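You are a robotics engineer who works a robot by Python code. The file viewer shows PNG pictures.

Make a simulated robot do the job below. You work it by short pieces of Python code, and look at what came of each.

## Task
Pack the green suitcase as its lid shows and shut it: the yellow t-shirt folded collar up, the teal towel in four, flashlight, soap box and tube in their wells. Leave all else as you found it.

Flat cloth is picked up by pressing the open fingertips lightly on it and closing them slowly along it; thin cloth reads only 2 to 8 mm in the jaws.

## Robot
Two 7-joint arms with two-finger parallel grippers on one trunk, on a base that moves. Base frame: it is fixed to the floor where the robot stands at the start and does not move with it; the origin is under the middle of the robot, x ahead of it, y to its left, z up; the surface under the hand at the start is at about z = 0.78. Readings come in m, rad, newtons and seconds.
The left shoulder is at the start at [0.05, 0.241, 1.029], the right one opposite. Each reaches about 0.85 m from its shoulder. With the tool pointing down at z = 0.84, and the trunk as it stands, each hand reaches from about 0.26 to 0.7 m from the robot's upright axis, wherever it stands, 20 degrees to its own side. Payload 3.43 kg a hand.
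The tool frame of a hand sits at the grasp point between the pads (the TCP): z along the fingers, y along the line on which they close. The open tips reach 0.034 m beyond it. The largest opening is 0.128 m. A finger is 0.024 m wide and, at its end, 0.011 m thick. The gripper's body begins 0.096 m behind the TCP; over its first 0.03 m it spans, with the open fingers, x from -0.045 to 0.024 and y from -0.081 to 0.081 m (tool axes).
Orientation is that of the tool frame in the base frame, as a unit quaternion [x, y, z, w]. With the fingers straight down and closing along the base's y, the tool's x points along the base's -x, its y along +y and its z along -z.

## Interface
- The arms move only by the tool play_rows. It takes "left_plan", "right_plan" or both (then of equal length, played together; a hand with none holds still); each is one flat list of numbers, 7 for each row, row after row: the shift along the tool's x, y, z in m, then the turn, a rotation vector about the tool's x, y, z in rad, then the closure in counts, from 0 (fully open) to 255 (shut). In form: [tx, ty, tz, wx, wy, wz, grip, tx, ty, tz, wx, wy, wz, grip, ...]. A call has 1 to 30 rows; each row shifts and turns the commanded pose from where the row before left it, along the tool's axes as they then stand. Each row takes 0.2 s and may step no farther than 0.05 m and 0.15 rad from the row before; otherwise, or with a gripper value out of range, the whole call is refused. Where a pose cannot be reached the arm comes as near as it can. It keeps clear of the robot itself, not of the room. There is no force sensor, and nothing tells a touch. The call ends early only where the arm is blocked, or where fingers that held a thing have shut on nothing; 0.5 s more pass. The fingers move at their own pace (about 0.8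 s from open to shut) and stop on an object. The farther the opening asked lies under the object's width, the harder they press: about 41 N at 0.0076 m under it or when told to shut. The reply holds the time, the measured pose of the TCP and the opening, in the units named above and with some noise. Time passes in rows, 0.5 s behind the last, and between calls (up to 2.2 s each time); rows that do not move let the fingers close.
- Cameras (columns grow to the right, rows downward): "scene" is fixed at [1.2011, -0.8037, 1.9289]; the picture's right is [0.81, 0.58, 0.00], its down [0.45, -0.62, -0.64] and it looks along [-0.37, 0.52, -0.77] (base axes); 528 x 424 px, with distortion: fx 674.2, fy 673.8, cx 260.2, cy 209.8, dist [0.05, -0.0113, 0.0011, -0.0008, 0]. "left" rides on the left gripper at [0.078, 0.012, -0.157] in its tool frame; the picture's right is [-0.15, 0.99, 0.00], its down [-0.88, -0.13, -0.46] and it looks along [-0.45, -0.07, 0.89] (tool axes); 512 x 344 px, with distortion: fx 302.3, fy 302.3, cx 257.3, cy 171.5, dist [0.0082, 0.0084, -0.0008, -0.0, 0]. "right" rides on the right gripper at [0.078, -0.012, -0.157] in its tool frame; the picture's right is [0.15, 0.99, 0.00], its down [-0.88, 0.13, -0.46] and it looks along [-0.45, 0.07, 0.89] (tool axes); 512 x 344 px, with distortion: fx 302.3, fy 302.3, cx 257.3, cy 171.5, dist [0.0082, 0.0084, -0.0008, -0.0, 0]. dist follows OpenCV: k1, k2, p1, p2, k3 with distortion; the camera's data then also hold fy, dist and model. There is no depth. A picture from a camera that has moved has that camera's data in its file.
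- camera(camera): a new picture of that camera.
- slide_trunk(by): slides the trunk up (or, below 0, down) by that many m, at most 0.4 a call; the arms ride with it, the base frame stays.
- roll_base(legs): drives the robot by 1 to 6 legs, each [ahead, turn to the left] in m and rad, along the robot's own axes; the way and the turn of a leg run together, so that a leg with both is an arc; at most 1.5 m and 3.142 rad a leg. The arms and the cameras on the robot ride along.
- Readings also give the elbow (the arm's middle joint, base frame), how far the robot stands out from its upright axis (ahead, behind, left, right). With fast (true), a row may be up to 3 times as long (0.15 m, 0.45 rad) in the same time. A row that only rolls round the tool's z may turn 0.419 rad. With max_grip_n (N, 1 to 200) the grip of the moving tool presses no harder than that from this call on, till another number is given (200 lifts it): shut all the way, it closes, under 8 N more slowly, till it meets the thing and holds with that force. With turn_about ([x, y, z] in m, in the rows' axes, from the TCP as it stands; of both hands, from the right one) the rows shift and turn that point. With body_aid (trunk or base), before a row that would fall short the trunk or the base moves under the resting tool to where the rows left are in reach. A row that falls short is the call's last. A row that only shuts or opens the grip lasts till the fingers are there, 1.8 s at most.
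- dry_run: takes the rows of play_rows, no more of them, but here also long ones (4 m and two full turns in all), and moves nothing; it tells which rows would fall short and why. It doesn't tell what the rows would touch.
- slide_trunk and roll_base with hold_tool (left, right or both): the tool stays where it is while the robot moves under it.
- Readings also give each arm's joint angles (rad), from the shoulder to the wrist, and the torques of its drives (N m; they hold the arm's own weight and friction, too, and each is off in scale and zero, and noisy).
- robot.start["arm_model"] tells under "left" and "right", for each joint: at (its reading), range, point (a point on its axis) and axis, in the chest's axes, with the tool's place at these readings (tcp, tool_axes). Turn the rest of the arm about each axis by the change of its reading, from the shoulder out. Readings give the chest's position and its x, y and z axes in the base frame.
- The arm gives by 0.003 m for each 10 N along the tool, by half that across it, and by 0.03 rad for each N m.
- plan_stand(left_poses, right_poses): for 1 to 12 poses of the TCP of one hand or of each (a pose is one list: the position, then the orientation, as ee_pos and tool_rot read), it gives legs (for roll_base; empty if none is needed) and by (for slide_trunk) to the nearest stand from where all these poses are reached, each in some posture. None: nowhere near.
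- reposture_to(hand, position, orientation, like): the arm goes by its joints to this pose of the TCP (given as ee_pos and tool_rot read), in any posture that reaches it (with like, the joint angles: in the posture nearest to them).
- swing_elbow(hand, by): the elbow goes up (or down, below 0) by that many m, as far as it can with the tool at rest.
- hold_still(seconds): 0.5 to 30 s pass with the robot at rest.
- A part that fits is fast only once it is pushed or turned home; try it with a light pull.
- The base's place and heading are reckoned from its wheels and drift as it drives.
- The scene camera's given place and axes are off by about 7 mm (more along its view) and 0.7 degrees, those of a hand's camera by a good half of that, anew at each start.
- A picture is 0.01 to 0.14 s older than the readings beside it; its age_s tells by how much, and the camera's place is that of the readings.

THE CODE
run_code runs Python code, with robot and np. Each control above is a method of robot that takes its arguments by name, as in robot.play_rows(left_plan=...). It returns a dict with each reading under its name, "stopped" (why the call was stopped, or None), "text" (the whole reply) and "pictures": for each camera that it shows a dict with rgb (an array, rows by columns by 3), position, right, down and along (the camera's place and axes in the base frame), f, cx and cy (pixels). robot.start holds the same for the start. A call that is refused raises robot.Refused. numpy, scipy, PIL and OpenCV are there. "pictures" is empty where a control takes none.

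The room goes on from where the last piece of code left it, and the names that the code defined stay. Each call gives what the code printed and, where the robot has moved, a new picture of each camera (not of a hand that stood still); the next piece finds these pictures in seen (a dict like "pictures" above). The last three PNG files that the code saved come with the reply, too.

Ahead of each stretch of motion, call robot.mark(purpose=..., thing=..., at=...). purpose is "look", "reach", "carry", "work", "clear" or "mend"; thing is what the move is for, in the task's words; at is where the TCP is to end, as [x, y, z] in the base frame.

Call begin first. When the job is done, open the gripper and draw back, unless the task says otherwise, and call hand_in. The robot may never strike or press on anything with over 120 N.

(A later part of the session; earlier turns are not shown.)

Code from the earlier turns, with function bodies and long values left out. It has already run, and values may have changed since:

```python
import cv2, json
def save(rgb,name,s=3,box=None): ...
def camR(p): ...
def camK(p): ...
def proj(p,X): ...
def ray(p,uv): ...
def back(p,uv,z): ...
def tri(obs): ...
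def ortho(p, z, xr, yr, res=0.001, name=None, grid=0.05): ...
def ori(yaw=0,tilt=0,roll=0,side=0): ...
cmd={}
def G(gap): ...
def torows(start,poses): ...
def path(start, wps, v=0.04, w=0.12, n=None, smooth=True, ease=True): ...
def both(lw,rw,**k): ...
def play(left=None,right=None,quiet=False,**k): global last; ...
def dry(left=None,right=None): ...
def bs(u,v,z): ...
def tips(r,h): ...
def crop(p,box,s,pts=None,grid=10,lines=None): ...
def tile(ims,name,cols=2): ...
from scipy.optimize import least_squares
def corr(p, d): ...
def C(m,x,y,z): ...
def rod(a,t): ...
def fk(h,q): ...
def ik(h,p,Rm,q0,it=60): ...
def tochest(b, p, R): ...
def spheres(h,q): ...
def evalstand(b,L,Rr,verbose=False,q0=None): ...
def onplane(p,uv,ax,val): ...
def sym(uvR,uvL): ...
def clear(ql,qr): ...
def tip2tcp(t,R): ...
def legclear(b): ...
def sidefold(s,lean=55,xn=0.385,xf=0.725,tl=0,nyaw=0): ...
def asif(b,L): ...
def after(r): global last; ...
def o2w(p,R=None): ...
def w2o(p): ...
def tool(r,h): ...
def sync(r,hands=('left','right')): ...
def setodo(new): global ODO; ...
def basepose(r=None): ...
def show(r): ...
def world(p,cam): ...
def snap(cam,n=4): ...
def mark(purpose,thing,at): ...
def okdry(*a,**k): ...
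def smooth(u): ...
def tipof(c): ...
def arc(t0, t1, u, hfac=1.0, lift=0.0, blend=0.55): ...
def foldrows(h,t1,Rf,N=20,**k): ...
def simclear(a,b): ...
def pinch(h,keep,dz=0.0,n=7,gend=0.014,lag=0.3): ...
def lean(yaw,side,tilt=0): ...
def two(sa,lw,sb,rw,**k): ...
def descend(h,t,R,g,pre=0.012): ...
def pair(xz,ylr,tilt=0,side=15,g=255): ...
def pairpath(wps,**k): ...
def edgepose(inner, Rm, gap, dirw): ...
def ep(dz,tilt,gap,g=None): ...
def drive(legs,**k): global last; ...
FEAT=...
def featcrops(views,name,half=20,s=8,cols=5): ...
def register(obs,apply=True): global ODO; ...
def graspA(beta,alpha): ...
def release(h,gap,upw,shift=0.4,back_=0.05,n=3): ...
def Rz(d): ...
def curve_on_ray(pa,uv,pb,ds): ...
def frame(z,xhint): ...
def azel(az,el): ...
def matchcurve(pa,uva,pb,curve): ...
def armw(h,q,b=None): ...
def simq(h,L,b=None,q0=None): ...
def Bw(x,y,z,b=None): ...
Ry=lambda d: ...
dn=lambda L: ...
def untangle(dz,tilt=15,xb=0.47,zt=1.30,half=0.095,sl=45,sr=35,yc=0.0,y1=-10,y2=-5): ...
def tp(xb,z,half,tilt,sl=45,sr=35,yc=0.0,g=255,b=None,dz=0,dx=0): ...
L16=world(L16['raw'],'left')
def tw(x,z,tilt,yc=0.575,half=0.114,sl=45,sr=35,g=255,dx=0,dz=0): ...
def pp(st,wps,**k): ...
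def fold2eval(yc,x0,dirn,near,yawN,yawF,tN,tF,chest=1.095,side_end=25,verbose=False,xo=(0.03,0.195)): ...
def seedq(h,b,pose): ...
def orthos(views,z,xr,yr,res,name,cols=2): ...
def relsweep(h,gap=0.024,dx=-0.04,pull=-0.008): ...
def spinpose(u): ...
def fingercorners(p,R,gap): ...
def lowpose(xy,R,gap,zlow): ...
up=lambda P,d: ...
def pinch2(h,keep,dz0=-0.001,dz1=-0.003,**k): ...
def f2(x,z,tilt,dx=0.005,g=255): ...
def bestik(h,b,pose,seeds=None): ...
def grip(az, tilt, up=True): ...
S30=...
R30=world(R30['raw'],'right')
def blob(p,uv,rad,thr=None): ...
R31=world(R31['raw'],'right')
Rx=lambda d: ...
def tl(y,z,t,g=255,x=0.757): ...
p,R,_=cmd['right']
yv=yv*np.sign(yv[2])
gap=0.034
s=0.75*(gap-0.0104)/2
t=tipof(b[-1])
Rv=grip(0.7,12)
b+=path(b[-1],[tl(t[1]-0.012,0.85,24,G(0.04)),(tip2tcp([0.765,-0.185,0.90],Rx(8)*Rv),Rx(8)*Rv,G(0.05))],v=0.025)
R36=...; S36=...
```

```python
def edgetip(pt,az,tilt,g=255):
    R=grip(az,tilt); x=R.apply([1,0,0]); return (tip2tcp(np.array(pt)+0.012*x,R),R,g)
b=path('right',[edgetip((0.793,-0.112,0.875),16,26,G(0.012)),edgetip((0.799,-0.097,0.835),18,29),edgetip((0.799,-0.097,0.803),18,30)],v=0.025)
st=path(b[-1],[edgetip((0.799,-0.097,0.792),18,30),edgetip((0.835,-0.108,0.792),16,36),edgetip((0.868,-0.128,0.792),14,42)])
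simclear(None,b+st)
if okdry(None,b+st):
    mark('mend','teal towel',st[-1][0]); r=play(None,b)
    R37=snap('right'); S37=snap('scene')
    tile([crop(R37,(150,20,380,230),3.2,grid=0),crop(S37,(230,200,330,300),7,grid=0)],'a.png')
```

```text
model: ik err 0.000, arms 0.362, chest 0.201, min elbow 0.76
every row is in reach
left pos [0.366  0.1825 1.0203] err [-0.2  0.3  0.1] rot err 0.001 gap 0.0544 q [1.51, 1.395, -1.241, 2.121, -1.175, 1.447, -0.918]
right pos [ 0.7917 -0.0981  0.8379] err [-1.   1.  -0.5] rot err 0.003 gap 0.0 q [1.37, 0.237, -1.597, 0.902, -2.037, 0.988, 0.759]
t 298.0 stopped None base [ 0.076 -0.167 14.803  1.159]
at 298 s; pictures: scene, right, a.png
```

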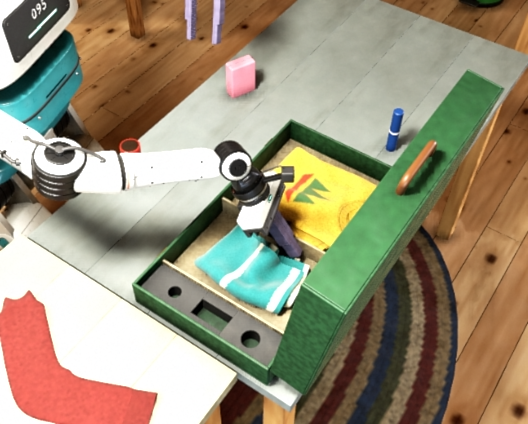

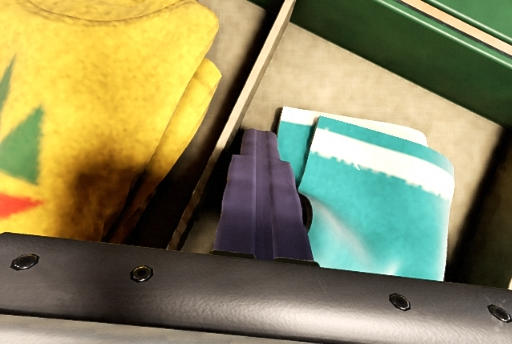

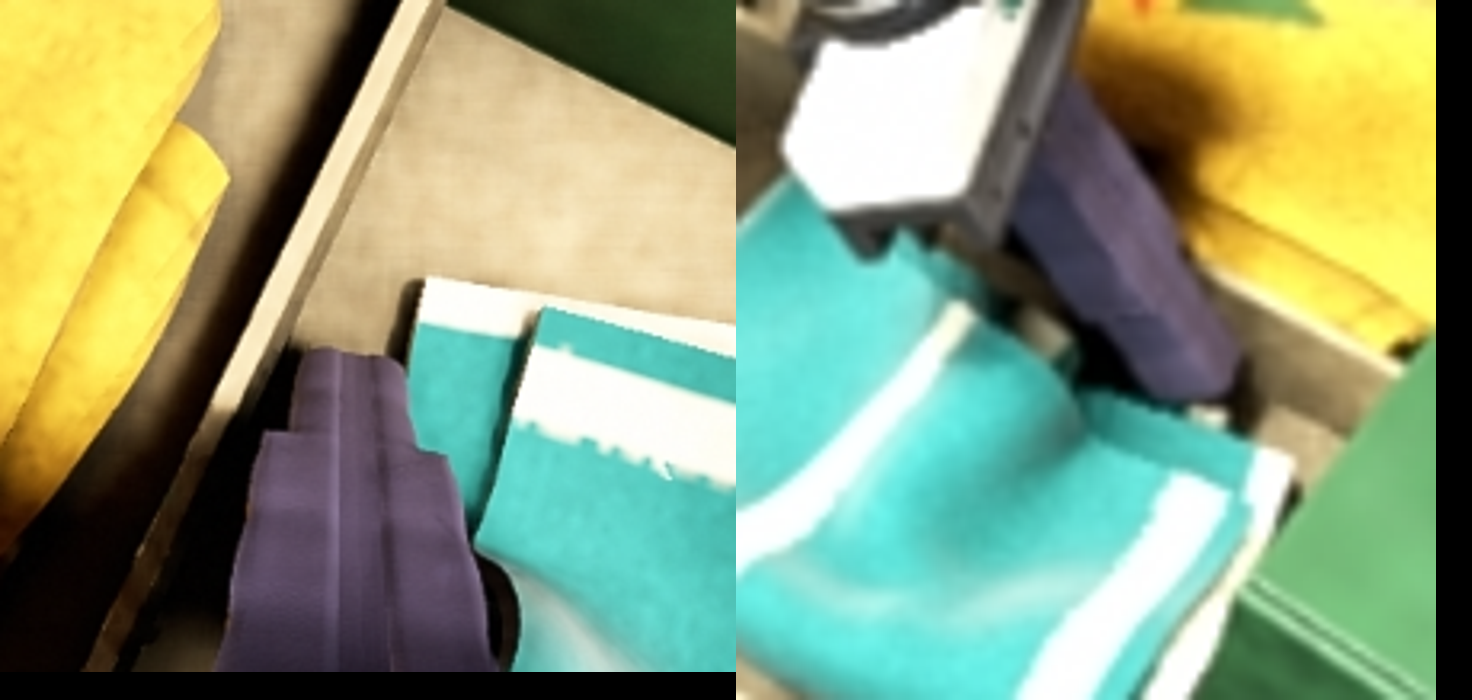

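```python
b=[edgetip((0.799,-0.097,z),18,30) for z in (0.797,0.793,0.7912)]
r=play(None,b)
```

```text
left pos [0.3658 0.1825 1.0203] err [-0.4  0.3  0.1] rot err 0.001 gap 0.0544 q [1.51, 1.396, -1.241, 2.121, -1.175, 1.447, -0.918]
right pos [ 0.7924 -0.0982  0.8274] err [-0.3  0.8  0.8] rot err 0.003 gap 0.0 q [1.353, 0.227, -1.6, 0.878, -2.042, 0.967, 0.754]
t 298.8 stopped None base [ 0.076 -0.167 14.803  1.159]
at 299 s; pictures: scene, right
```

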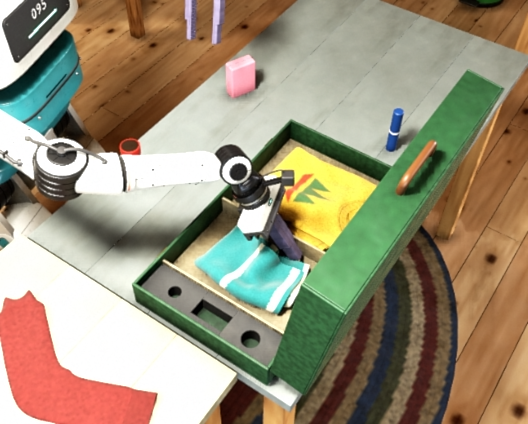

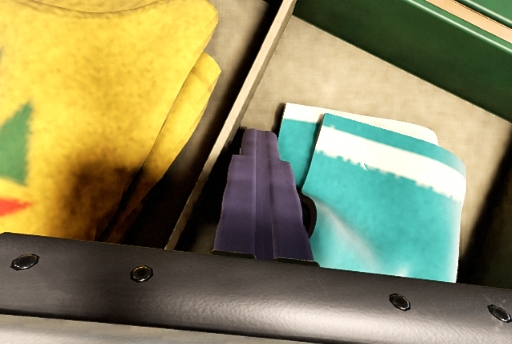

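```python
b=path('right',[edgetip((0.837,-0.108,0.7908),16,35)],v=0.01)
r=play(None,b)
R38=snap('right'); S38=snap('scene')
tile([crop(R38,(150,20,480,260),2.3,grid=0),crop(S38,(180,200,330,325),5,grid=0)],'a.png')
```

```text
left pos [0.3655 0.1825 1.0204] err [-0.7  0.3  0.2] rot err 0.001 gap 0.0544 q [1.51, 1.396, -1.241, 2.121, -1.175, 1.447, -0.918]
right pos [ 0.8262 -0.1096  0.8259] err [-1.5  1.1  0.4] rot err 0.004 gap 0.0 q [1.335, 0.206, -1.6, 0.766, -2.086, 0.857, 0.75]
t 300.1 stopped None base [ 0.075 -0.167 14.803  1.159]
at 300 s; pictures: scene, right, a.png
```

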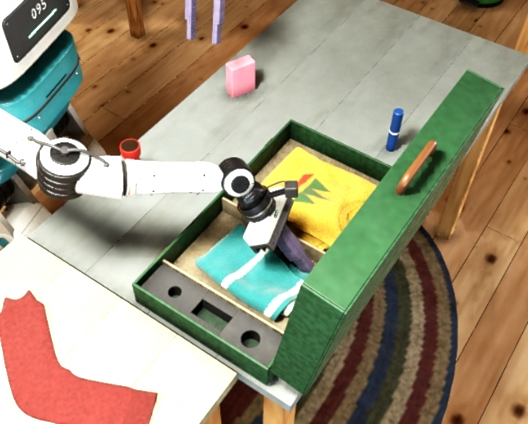

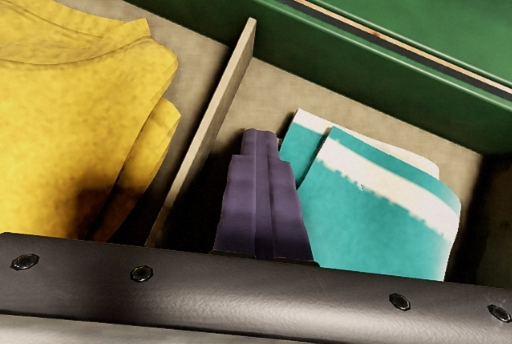

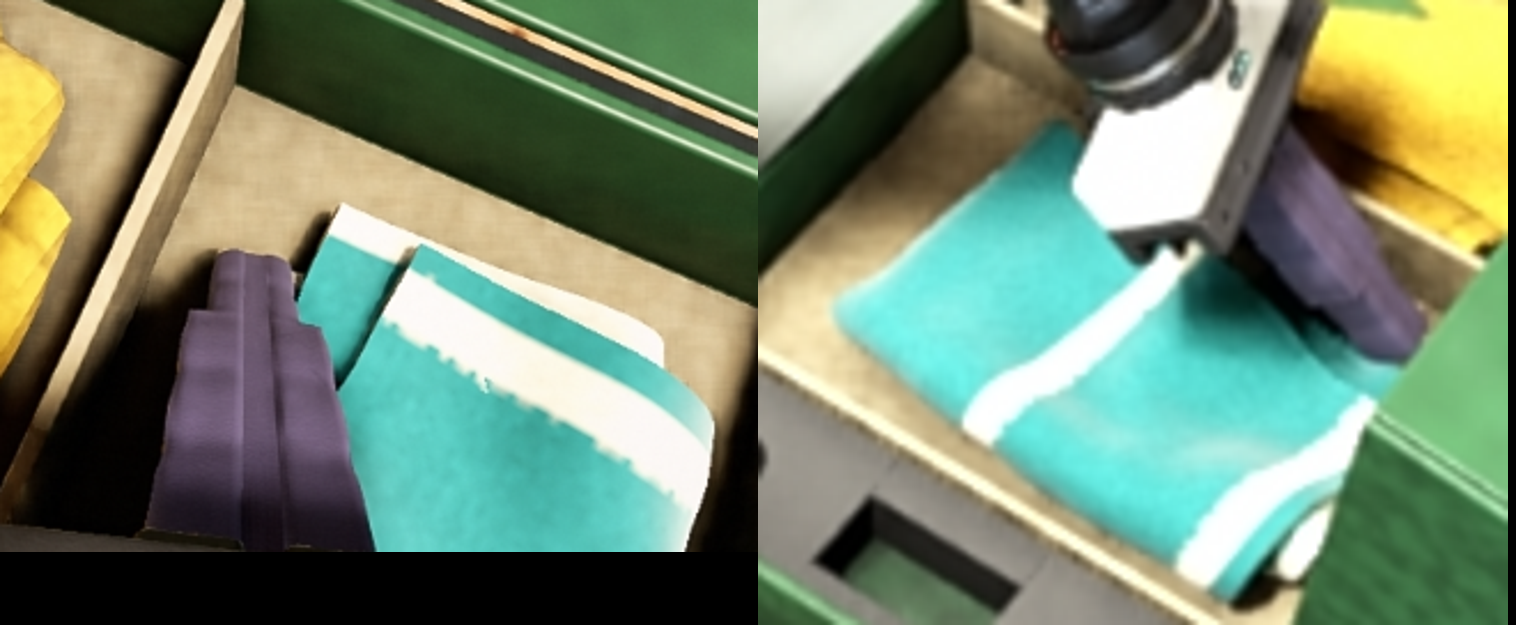

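```python
b=path('right',[edgetip((0.866,-0.119,0.7906),15,40)],v=0.01)
Rv=grip(6,22)
b+=path(b[-1],[edgetip((0.862,-0.119,0.815),15,39),(tip2tcp([0.78,-0.165,0.92],Rv),Rv,G(0.06))],v=0.03)
if okdry(None,b):
    r=play(None,b)
    R39=snap('right'); S39=snap('scene')
    tile([crop(R39,(100,0,420,260),2.3,grid=0),crop(S39,(180,200,330,325),5,grid=0)],'a.png')
    orthos([S39,R39],0.80,(0.60,0.92),(-0.30,-0.04),0.0004,'b.png')
```

```text
every row is in reach
left pos [0.3659 0.1825 1.0202] err [-0.3  0.3  0. ] rot err 0.001 gap 0.0544 q [1.506, 1.396, -1.237, 2.121, -1.176, 1.445, -0.918]
right pos [ 0.7667 -0.1661  0.9519] err [-0.7  0.2  0.4] rot err 0.005 gap 0.0598 q [1.576, 0.417, -1.541, 1.14, -1.878, 1.354, 0.908]
t 302.6 stopped None base [ 0.076 -0.167 14.803  1.159]
at 303 s; pictures: scene, right, a.png, b.png
```

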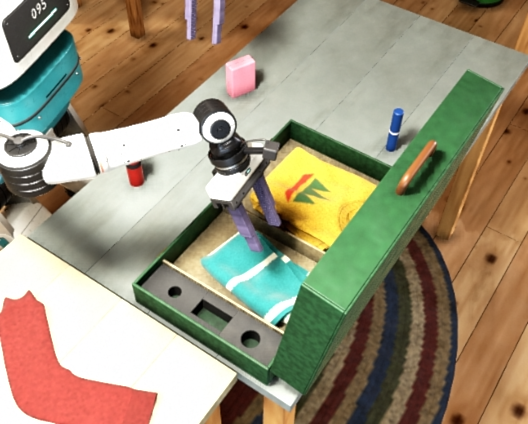

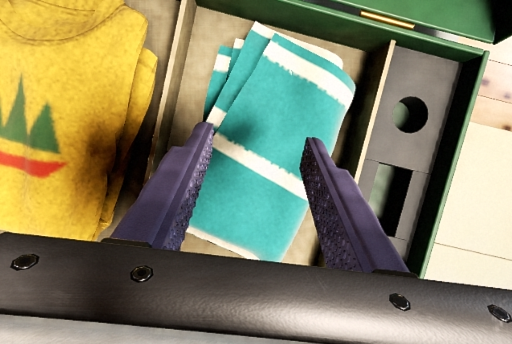

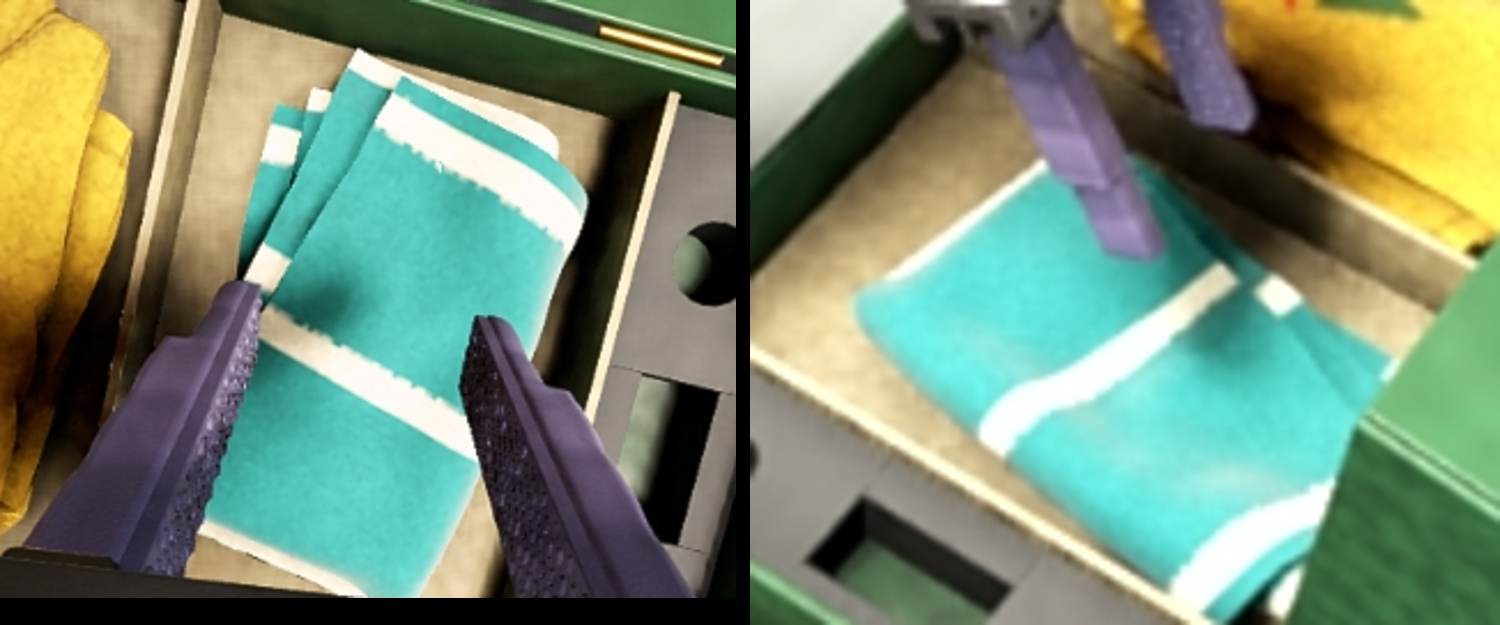

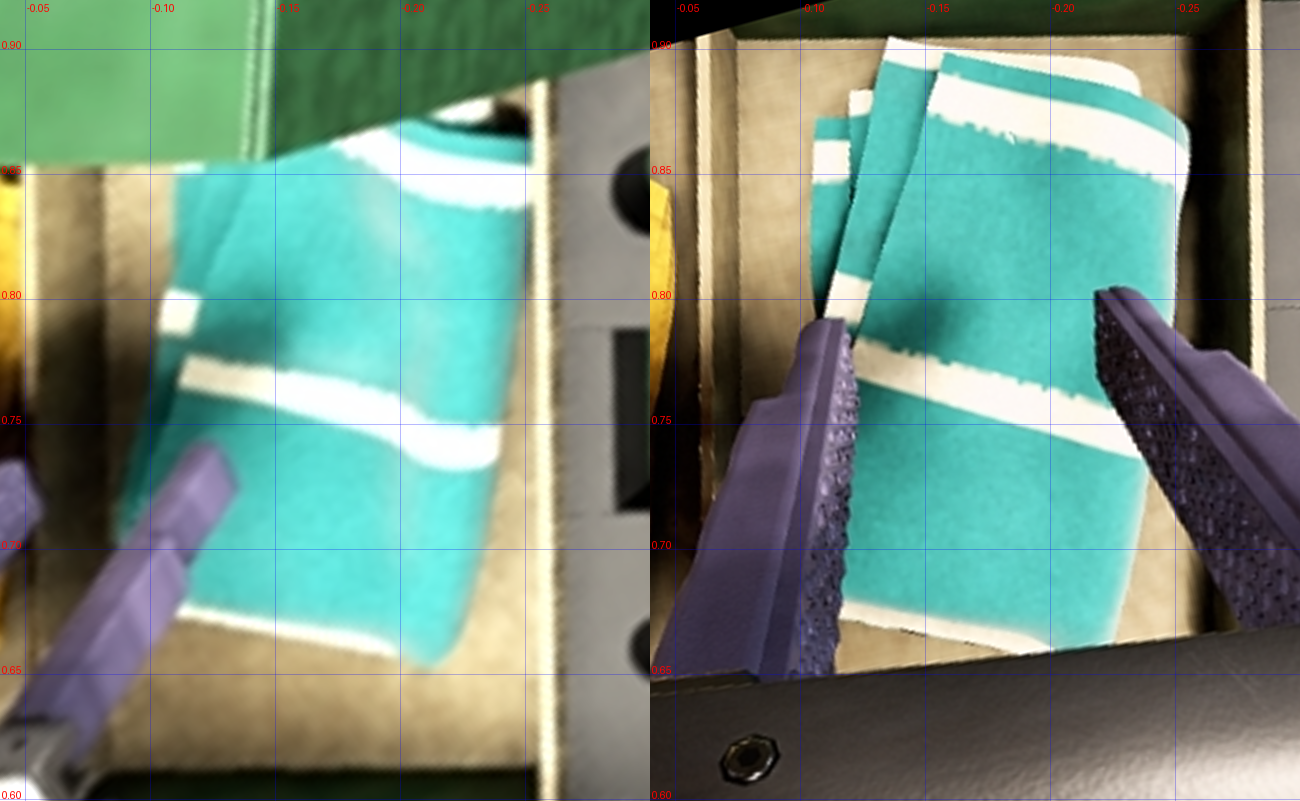

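```python
cs4=[back(R39,uv,z)[0] for uv,z in (((220,46),0.790),((235,38.5),0.795),((256,21),0.800),((274.5,33.5),0.805))]
print(np.round(cs4,3)); print(np.round([[np.linalg.norm(a[:2]-b[:2]) for a in cs4] for b in cs4],3))
print('L4 stripe end',tri([(R39,(215,137)),(S39,(274,255))]))
print('L3 stripe end',tri([(R39,(210,115)),(S39,(287,258))]))
print('spine near',tri([(R39,(280,261)),(S39,(201,261))]))
print('spine',back(R39,[(355,85),(335,135),(308,205),(282,258)],0.803).round(3))
tile([crop(R39,(180,0,380,150),4,grid=10),crop(S39,(190,220,320,330),6,grid=10)],'a.png')
```

```text
[[ 0.874 -0.105  0.79 ]
 [ 0.884 -0.119  0.795]
 [ 0.905 -0.137  0.8  ]
 [ 0.896 -0.158  0.805]]
[[0.    0.017 0.044 0.057]
 [0.017 0.    0.027 0.041]
 [0.044 0.027 0.    0.023]
 [0.057 0.041 0.023 0.   ]]
L4 stripe end (array([ 0.7783, -0.1253,  0.8152]), [[0.6, 1.4], [0.8, -0.0]])
L3 stripe end (array([ 0.8004, -0.1135,  0.8089]), [[-0.2, -0.3], [-0.2, 0.0]])
spine near (array([ 0.6654, -0.2224,  0.8111]), [[-0.1, 2.0], [0.8, 0.5]])
spine [[ 0.869 -0.254  0.803]
 [ 0.813 -0.247  0.803]
 [ 0.732 -0.238  0.803]
 [ 0.668 -0.225  0.803]]
at 303 s; pictures: a.png
```

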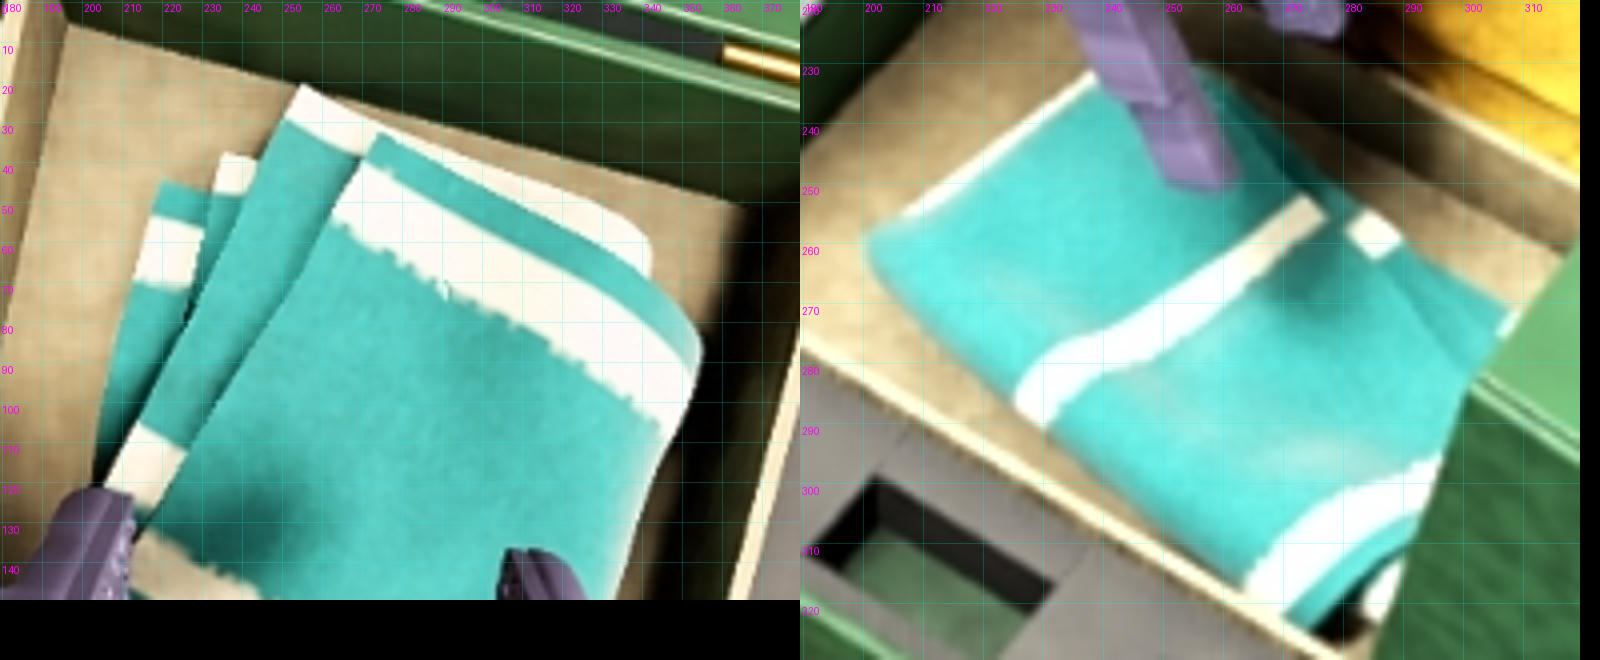

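```python
def twofinger(Pl,Pr,tilt,ref):
    Pl=np.array(Pl,float); Pr=np.array(Pr,float); y=Pl-Pr; gap=np.linalg.norm(y); y/=gap
    f=np.cross(y,[0,0,1]); f/=np.linalg.norm(f); d=np.cross(y,f); d*=-np.sign(d[2])
    z=np.sin(np.radians(tilt))*f+np.cos(np.radians(tilt))*d; x=np.cos(np.radians(tilt))*f-np.sin(np.radians(tilt))*d
    R=frame(z,x); return (tip2tcp((Pl+Pr)/2+0.012*x,R),R,G(gap))
A0=twofinger((0.857,-0.1165,0.7897),(0.851,-0.238,0.8075),46,None)
A1=twofinger((0.869,-0.121,0.7897),(0.850,-0.212,0.806),48,None)
print(fingercorners(A0[0],A0[1],0.123).round(3))
b=path('right',[(A0[0]+[-0.012,0,0.055],A0[1],A0[2]),up(A0,0.008)],v=0.025)+[up(A0,0.002),A0]
b2=path(A0,[A1],n=6)
simclear(None,b+b2); print(dry(None,b+b2)['text'][:300])
def bodycorners(P):
    return np.array([P[0]+P[1].apply([x,y,z]) for x in (-0.045,0.024) for y in (-0.081,0.081) for z in (-0.096,-0.126)])
print(bodycorners(A0)[:4].round(3),bodycorners(A1)[:4].round(3))
```

```text
[[ 0.857 -0.116  0.79 ]
 [ 0.874 -0.115  0.807]
 [ 0.858 -0.106  0.788]
 [ 0.874 -0.104  0.805]
 [ 0.851 -0.238  0.808]
 [ 0.868 -0.236  0.825]
 [ 0.85  -0.249  0.809]
 [ 0.867 -0.247  0.826]]
model: ik err 0.000, arms 0.337, chest 0.171, min elbow 0.55
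every row is in reach
every row is in reach
[[ 0.742 -0.082  0.853]
 [ 0.721 -0.078  0.873]
 [ 0.734 -0.242  0.876]
 [ 0.713 -0.238  0.897]] [[ 0.762 -0.054  0.845]
 [ 0.741 -0.046  0.865]
 [ 0.729 -0.21   0.873]
 [ 0.708 -0.202  0.893]]
at 303 s; pictures: scene
```

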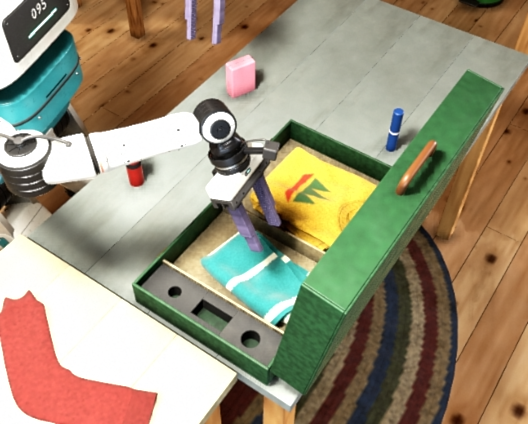

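```python
mark('mend','teal towel',A1[0]); r=play(None,b)
R40=snap('right',2)
if not r['stopped'] and np.abs(tool(r,'right')[0]-A0[0]).max()<0.004:
    r=play(None,b2+[A1])
    R41=snap('right'); S41=snap('scene')
    tile([crop(R40,(80,0,440,240),2.1,grid=0),crop(R41,(80,0,440,240),2.1,grid=0)],'a.png')
```

```text
left pos [0.3659 0.1825 1.0203] err [-0.3  0.3  0.1] rot err 0.001 gap 0.0544 q [1.506, 1.395, -1.237, 2.121, -1.176, 1.445, -0.918]
right pos [ 0.8383 -0.1708  0.8309] err [0.2 0.9 0.4] rot err 0.003 gap 0.1231 q [1.354, 0.223, -1.775, 0.885, -2.454, 1.035, 1.323]
t 304.6 stopped None base [ 0.076 -0.167 14.803  1.159]
left pos [0.3659 0.1824 1.0204] err [-0.3  0.2  0.2] rot err 0.001 gap 0.0544 q [1.506, 1.395, -1.237, 2.121, -1.176, 1.447, -0.918]
right pos [ 0.8425 -0.1571  0.8289] err [-1.2  0.5 -0.1] rot err 0.004 gap 0.0932 q [1.319, 0.014, -1.773, 0.578, -2.457, 1.084, 1.358]
t 306.1 stopped None base [ 0.076 -0.167 14.803  1.159]
at 306 s; pictures: scene, right, a.png
```

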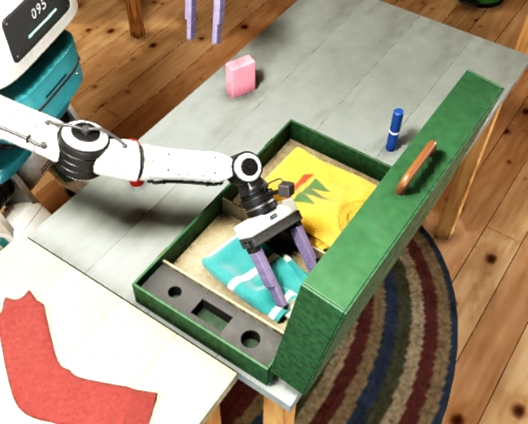

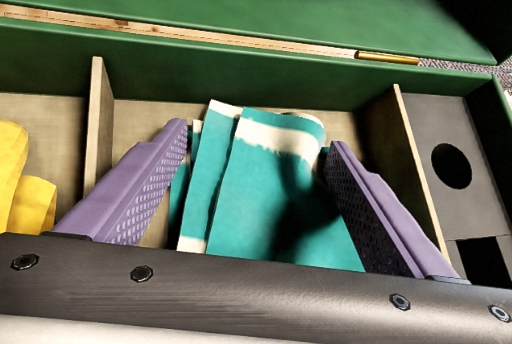

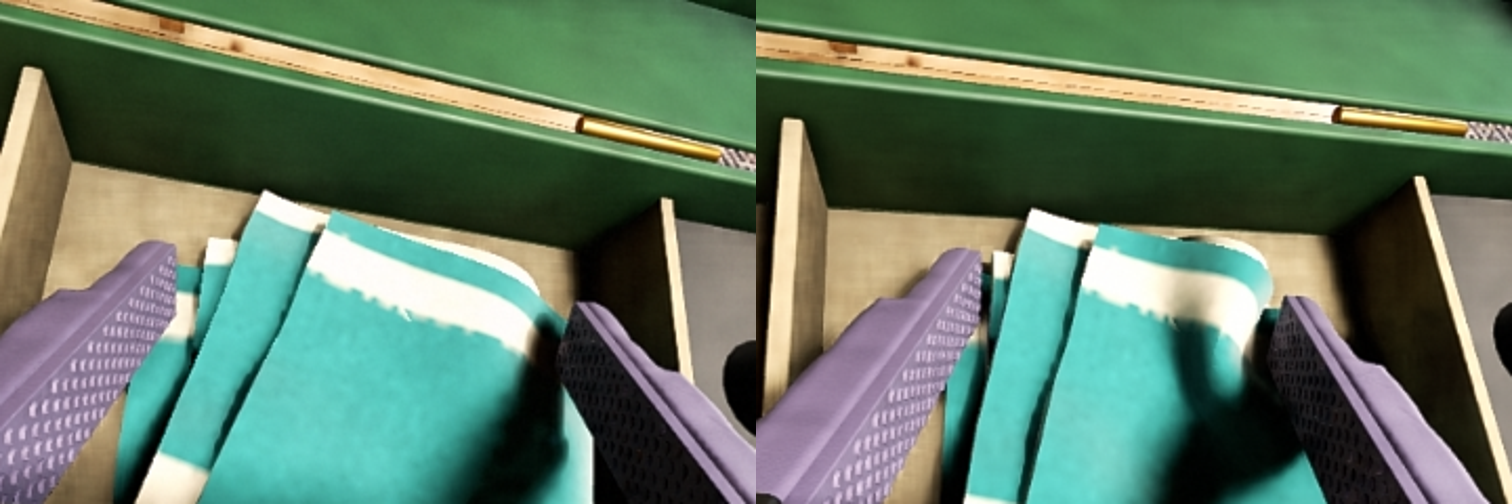

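```python
print(back(R41,(243.5,107),0.805),back(R41,(211.5,99),0.80),back(R41,(193.5,120),0.795))
Rv=grip(6,24)
b=path('right',[(A1[0]+[-0.008,0,0.03],A1[1],A1[2]),(tip2tcp([0.775,-0.175,0.945],Rv),Rv,G(0.09))],v=0.03)
if okdry(None,b):
    mark('clear','teal towel',b[-1][0]); r=play(None,b)
    R42=snap('right'); S42=snap('scene')
    tile([crop(R42,(100,0,420,260),2.3,grid=10),crop(S42,(180,200,330,325),5,grid=0)],'a.png')
    orthos([S42,R42],0.80,(0.60,0.92),(-0.30,-0.04),0.0004,'b.png')
```

```text
[[ 0.8985 -0.1576  0.805 ]] [[ 0.9064 -0.1362  0.8   ]] [[ 0.8918 -0.1237  0.795 ]]
every row is in reach
left pos [0.3658 0.1825 1.0203] err [-0.4  0.3  0.1] rot err 0.001 gap 0.0544 q [1.506, 1.396, -1.237, 2.121, -1.176, 1.445, -0.918]
right pos [ 0.7606 -0.176   0.9762] err [-0.6  0.5  0.1] rot err 0.003 gap 0.0904 q [1.585, 0.469, -1.487, 1.239, -1.927, 1.408, 0.937]
t 307.9 stopped None base [ 0.076 -0.167 14.803  1.159]
at 308 s; pictures: scene, right, a.png, b.png
```

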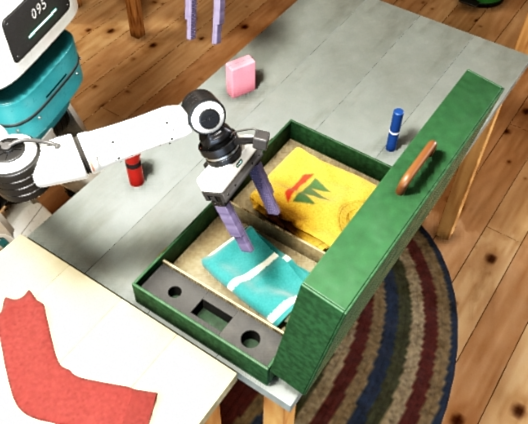

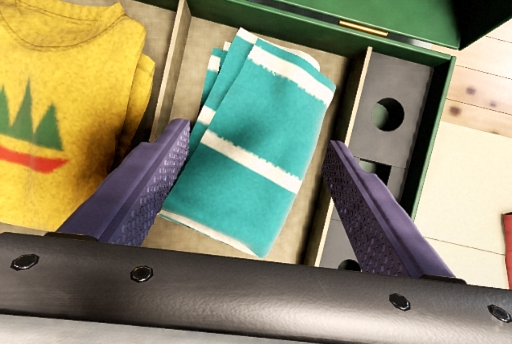

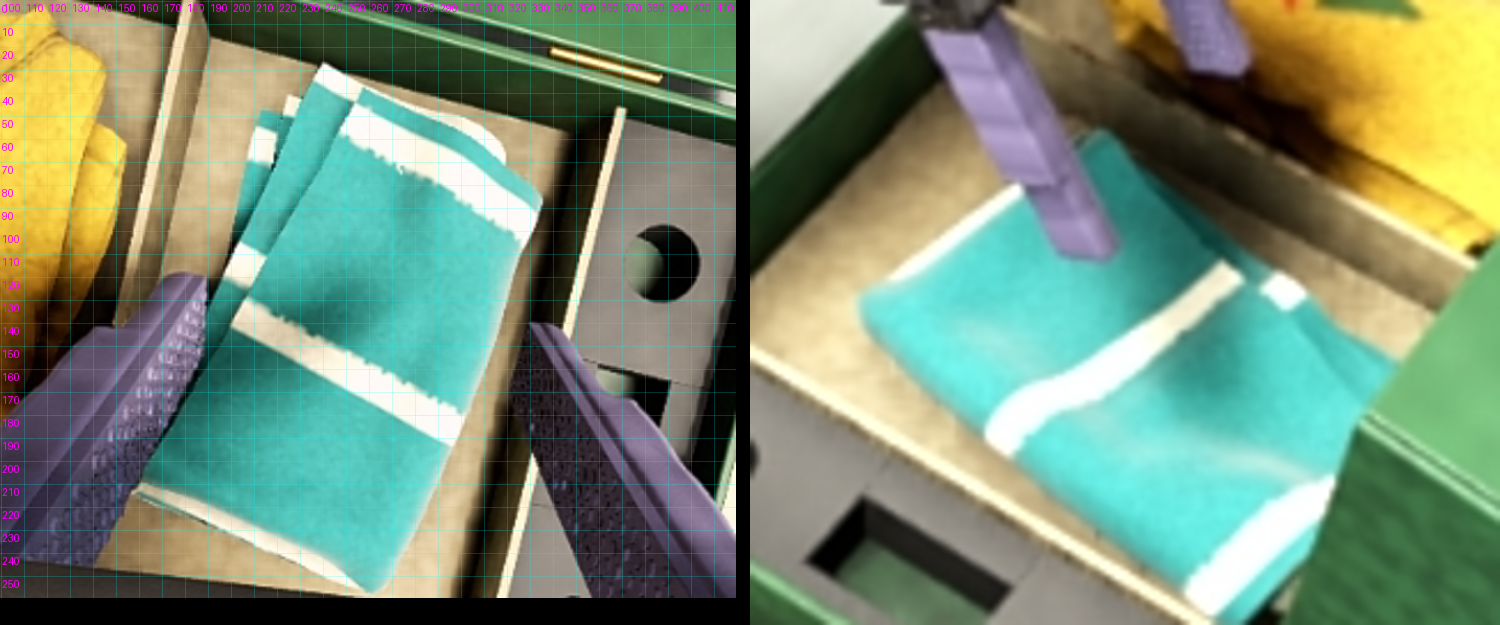

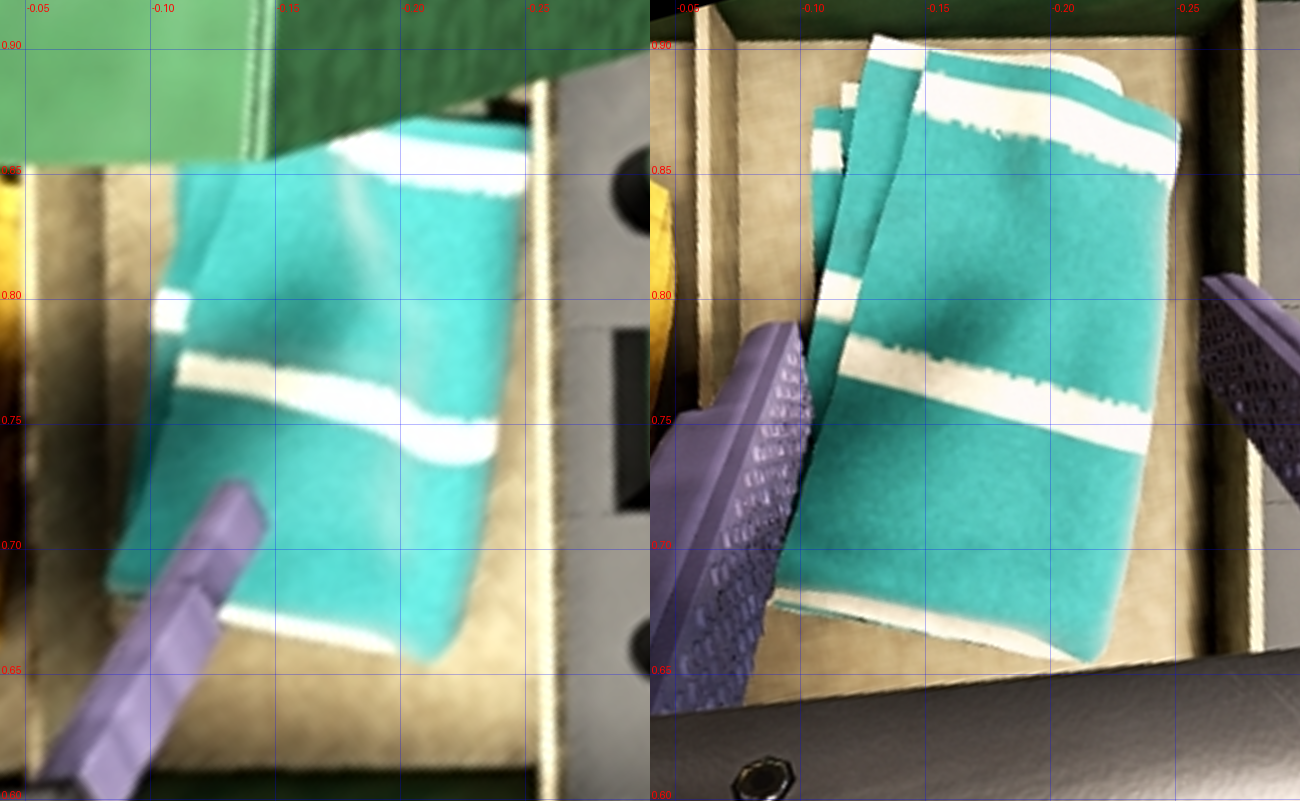

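```python
def fitcircle_edge(p,c3,r0,z,n=72,span=0.004,sign=1,keep=None):
    # radial gradient search in the plane z about c3; returns centre, radius
    im=np.asarray(p['rgb']).astype(np.float32).mean(2); c=np.array(c3[:2],float); r=r0
    for it in range(3):
        P=[];Wt=[]
        for a in np.linspace(0,2*np.pi,n,endpoint=False):
            rs=np.linspace(r-span,r+span,41); X=np.c_[c[0]+rs*np.cos(a),c[1]+rs*np.sin(a),np.full(41,z)]
            uv=proj(p,X).astype(np.float32); v=cv2.remap(im,uv[None,:,0],uv[None,:,1],cv2.INTER_CUBIC)[0]
            g=sign*np.gradient(np.convolve(v**2.2,np.ones(3)/3,'same'))[3:-3]; k=g.argmax()
            P.append(X[k+3,:2]); Wt.append(max(g[k],0))
        P=np.array(P); Wt=np.array(Wt); ok=Wt>0.3*np.percentile(Wt,70)
        s=least_squares(lambda x:np.linalg.norm(P[ok]-x[:2],axis=1)-x[2],np.r_[c,r],loss='soft_l1',f_scale=0.0004); c=s.x[:2]; r=s.x[2]; span=0.0025
    return c,r,ok.sum()
for nm,p in (('R31',R31),('R36',R36),('R39',R39),('R41',R41),('R42',R42)):
    print(nm,'flash',fitcircle_edge(p,FEAT['wflash'],0.018,0.819),np.round(p['position'],3))
print('tube',fitcircle_edge(R31,FEAT['wtube'],0.0135,0.819))
bp=basepose()
for t in (20,25,30):
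    print(t,[(az,(lambda e:(e[0],e[1].round(2)[[3,5]]))(bestik('right',bp,(tip2tcp([0.387,-0.1125,0.87],grip(az,t)),grip(az,t))))) for az in (60,80,100)],bestik('right',bp,(tip2tcp([0.855,-0.311,0.93],grip(8,t)),grip(8,t))))
for t in (25,30,35):
    print(t,bestik('left',bp,(tip2tcp([0.396,0.277,0.85],grip(66,t)),grip(66,t))),bestik('left',(bp[0],bp[1],-22,bp[3]),(tip2tcp([0.765,-0.312,0.90],grip(0.7,t)),grip(0.7,t))))
```

```text
code138:10: RuntimeWarning: invalid value encountered in power
  g=sign*np.gradient(np.convolve(v**2.2,np.ones(3)/3,'same'))[3:-3]; k=g.argmax()
R31 flash (array([ 0.85  , -0.3113]), np.float64(0.018), np.int64(0)) [ 0.769 -0.152  1.197]
R36 flash (array([ 0.85  , -0.3113]), np.float64(0.018), np.int64(0)) [ 0.801 -0.199  1.101]
R39 flash (array([ 0.85  , -0.3113]), np.float64(0.018), np.int64(0)) [ 0.779 -0.152  1.125]
R41 flash (array([ 0.85  , -0.3113]), np.float64(0.018), np.int64(0)) [ 0.789 -0.105  0.986]
R42 flash (array([ 0.85  , -0.3113]), np.float64(0.018), np.int64(0)) [ 0.767 -0.162  1.15 ]
tube (array([ 0.67  , -0.3135]), np.float64(0.0135), np.int64(0))
20 [(60, (np.float64(0.0), array([2.42, 0.92]))), (80, (np.float64(0.0), array([2.38, 0.8 ]))), (100, (np.float64(0.0), array([2.3 , 0.77])))] (np.float64(0.0), array([ 1.7214,  0.5059, -1.8698,  0.7547, -1.4397,  1.1864,  0.368 ]))
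25 [(60, (np.float64(0.008), array([2.46, 0.96]))), (80, (np.float64(0.0), array([2.44, 0.8 ]))), (100, (np.float64(0.0), array([2.33, 0.71])))] (np.float64(0.0), array([ 1.74  ,  0.6023, -1.8833,  0.9569, -1.5368,  1.0866,  0.4999]))
30 [(60, (np.float64(0.023), array([2.46, 0.94]))), (80, (np.float64(0.006), array([2.46, 0.76]))), (100, (np.float64(0.0), array([2.35, 0.64])))] (np.float64(0.0), array([ 1.75  ,  0.6772, -1.8992,  1.1147, -1.6488,  0.9977,  0.6251]))
25 (np.float64(0.0), array([ 1.9078,  1.0486, -2.2026,  2.2139, -2.0352,  1.4148,  2.1233])) (np.float64(0.0), array([ 1.7444,  0.1254, -2.0141,  0.9396, -1.5998,  1.1806,  1.2573]))
30 (np.float64(0.0), array([ 1.8737,  1.0056, -2.2093,  2.2538, -2.1321,  1.4754,  2.2243])) (np.float64(0.0), array([ 1.7574,  0.1501, -2.0335,  1.0596, -1.7217,  1.1534,  1.3948]))
35 (np.float64(0.0), array([ 1.8319,  0.9559, -2.2162,  2.2841, -2.2228,  1.5472,  2.3201])) (np.float64(0.0), array([ 1.7601,  0.1657, -2.0479,  1.1581, -1.8527,  1.1474,  1.5264]))
at 308 s; pictures: none, as the robot has not moved
```

```python
def samp(p,X,ch=None):
    im=np.asarray(p['rgb']).astype(np.float32); im=im.mean(2) if ch is None else ch(im).astype(np.float32)
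    uv=proj(p,X).astype(np.float32); return cv2.remap(im,uv[None,:,0],uv[None,:,1],cv2.INTER_LINEAR)[0]
def fitcircle_edge(p,c3,r0,z,n=72,span=0.004,sign=1,ch=None,arc=None):
    c=np.array(c3[:2],float); r=r0
    for it in range(3):
        P=[];Wt=[]
        for a in (np.linspace(0,2*np.pi,n,endpoint=False) if arc is None else np.radians(np.linspace(*arc,n))):
            rs=np.linspace(r-span,r+span,41); X=np.c_[c[0]+rs*np.cos(a),c[1]+rs*np.sin(a),np.full(41,z)]
            v=samp(p,X,ch); g=sign*np.gradient(np.convolve(v,np.ones(7)/7,'same'))[5:-5]; k=g.argmax()
            P.append(X[k+5,:2]); Wt.append(max(g[k],0))
        P=np.array(P); Wt=np.array(Wt); ok=Wt>0.25*np.percentile(Wt,70)
        s=least_squares(lambda x:np.linalg.norm(P[ok]-x[:2],axis=1)-x[2],np.r_[c,r],loss='soft_l1',f_scale=0.0004); c=s.x[:2]; r=s.x[2]; span=0.003
    return c.round(4),round(r,4),int(ok.sum())
for nm,p in (('R31',R31),('R36',R36),('R39',R39),('R41',R41),('R42',R42)):
    print(nm,'flash',fitcircle_edge(p,FEAT['wflash'],0.018,0.819,span=0.006))
print('tube',fitcircle_edge(R31,FEAT['wtube'],0.0135,0.819,span=0.005))
RF=grip(85,22); fl=np.array([0.387,-0.1125,0.894])
RS=grip(66,26); so=np.array([0.396,0.277,0.872])
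preF=(tip2tcp(fl+[0,0,0.0]-0.05*RF.apply([0,0,1]),RF),RF,G(0.075))
preS=(tip2tcp(so-0.05*RS.apply([0,0,1]),RS),RS,G(0.07))
Rm1=grip(45,20)
RL1=Rz(45)*lean(100,-12,0); RL2=grip(20,14)
a,b=both([(tip2tcp([0.39,0.22,0.985],RL1),RL1,G(0.06)),(tip2tcp([0.395,0.245,0.955],RL2),RL2,G(0.065)),preS],[(tip2tcp([0.58,-0.15,0.975],Rm1),Rm1,G(0.085)),preF],w=0.14)
print(len(a)); simclear(a,b); print(simq('left',a)[-1][0].round(2),simq('right',b)[-1][0].round(2))
if okdry(a,b):
    mark('reach','flashlight',preF[0]); r=play(a,b)
    R43=snap('right'); L43=snap('left'); S43=snap('scene')
```

```text
R31 flash (array([ 0.85  , -0.3114]), np.float64(0.0184), 54)
R36 flash (array([ 0.8504, -0.3117]), np.float64(0.0185), 54)
R39 flash (array([ 0.85  , -0.3118]), np.float64(0.0185), 56)
R41 flash (array([ 0.8504, -0.3131]), np.float64(0.0186), 72)
R42 flash (array([ 0.8496, -0.3115]), np.float64(0.0185), 54)
tube (array([ 0.6693, -0.3135]), np.float64(0.0135), 72)
20
model: ik err 0.000, arms 0.206, chest 0.062, min elbow 1.00
[ 1.48  1.11 -1.47  2.3  -1.99  1.83  2.03] [ 1.52  0.75 -1.38  2.44 -1.65  1.35  0.48]
every row is in reach
left pos [0.3812 0.2441 0.9479] err [0.2 0.7 0.4] rot err 0.008 gap 0.0691 q [1.456, 1.103, -1.443, 2.304, -2.005, 1.834, 2.025]
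right pos [ 0.384  -0.1441  0.9716] err [-0.2 -0.2 -0.3] rot err 0.001 gap 0.0752 q [1.536, 0.756, -1.403, 2.442, -1.651, 1.339, 0.476]
t 312.4 stopped None base [ 0.076 -0.167 14.803  1.16 ]
at 312 s; pictures: scene, right, left
```

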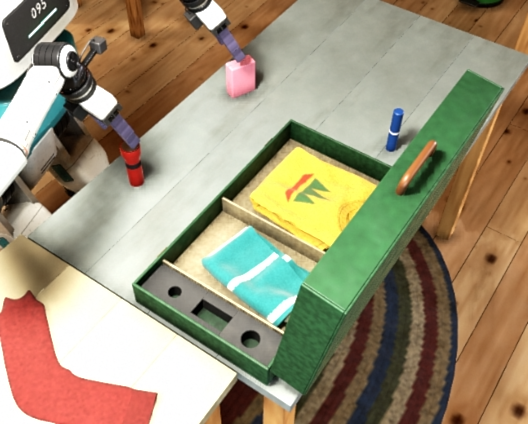

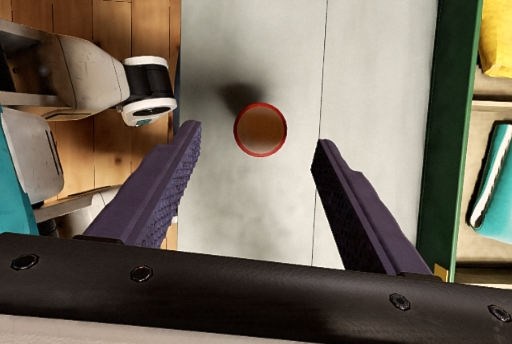

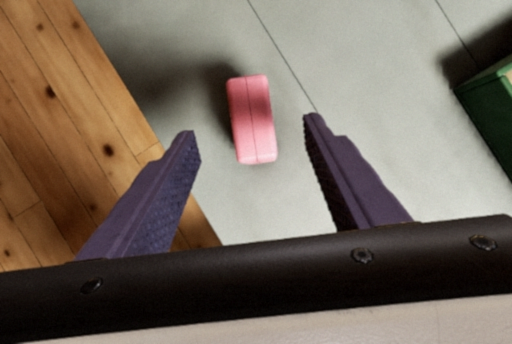

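```python
red=lambda im: im[:,:,1]
print(R43['position'],fitcircle_edge(R43,fl,0.02,0.892,span=0.007,ch=red))
print(L43['position'])
orthos([L43],0.868,(0.34,0.45),(0.22,0.33),0.00015,'a.png',cols=1)
def cyl(c,r,z,n=40): 
    t=np.linspace(0,2*np.pi,n); return np.c_[c[0]+r*np.cos(t),c[1]+r*np.sin(t),np.full(n,z)]
tile([crop(S30,(105,130,165,195),10,grid=10,lines=[cyl(fl,0.02,0.894),cyl(fl,0.015,0.781)]),crop(S30,(210,45,270,110),10,grid=10),crop(R30,(10,180,110,250),7,grid=0),crop(L16,(140,0,190,60),10,grid=0)],'b.png')
```

```text
[ 0.3737 -0.1285  1.1444] (array([ 0.3888, -0.1164]), np.float64(0.0224), 60)
[0.3918 0.2333 1.1171]
at 312 s; pictures: a.png, b.png
```

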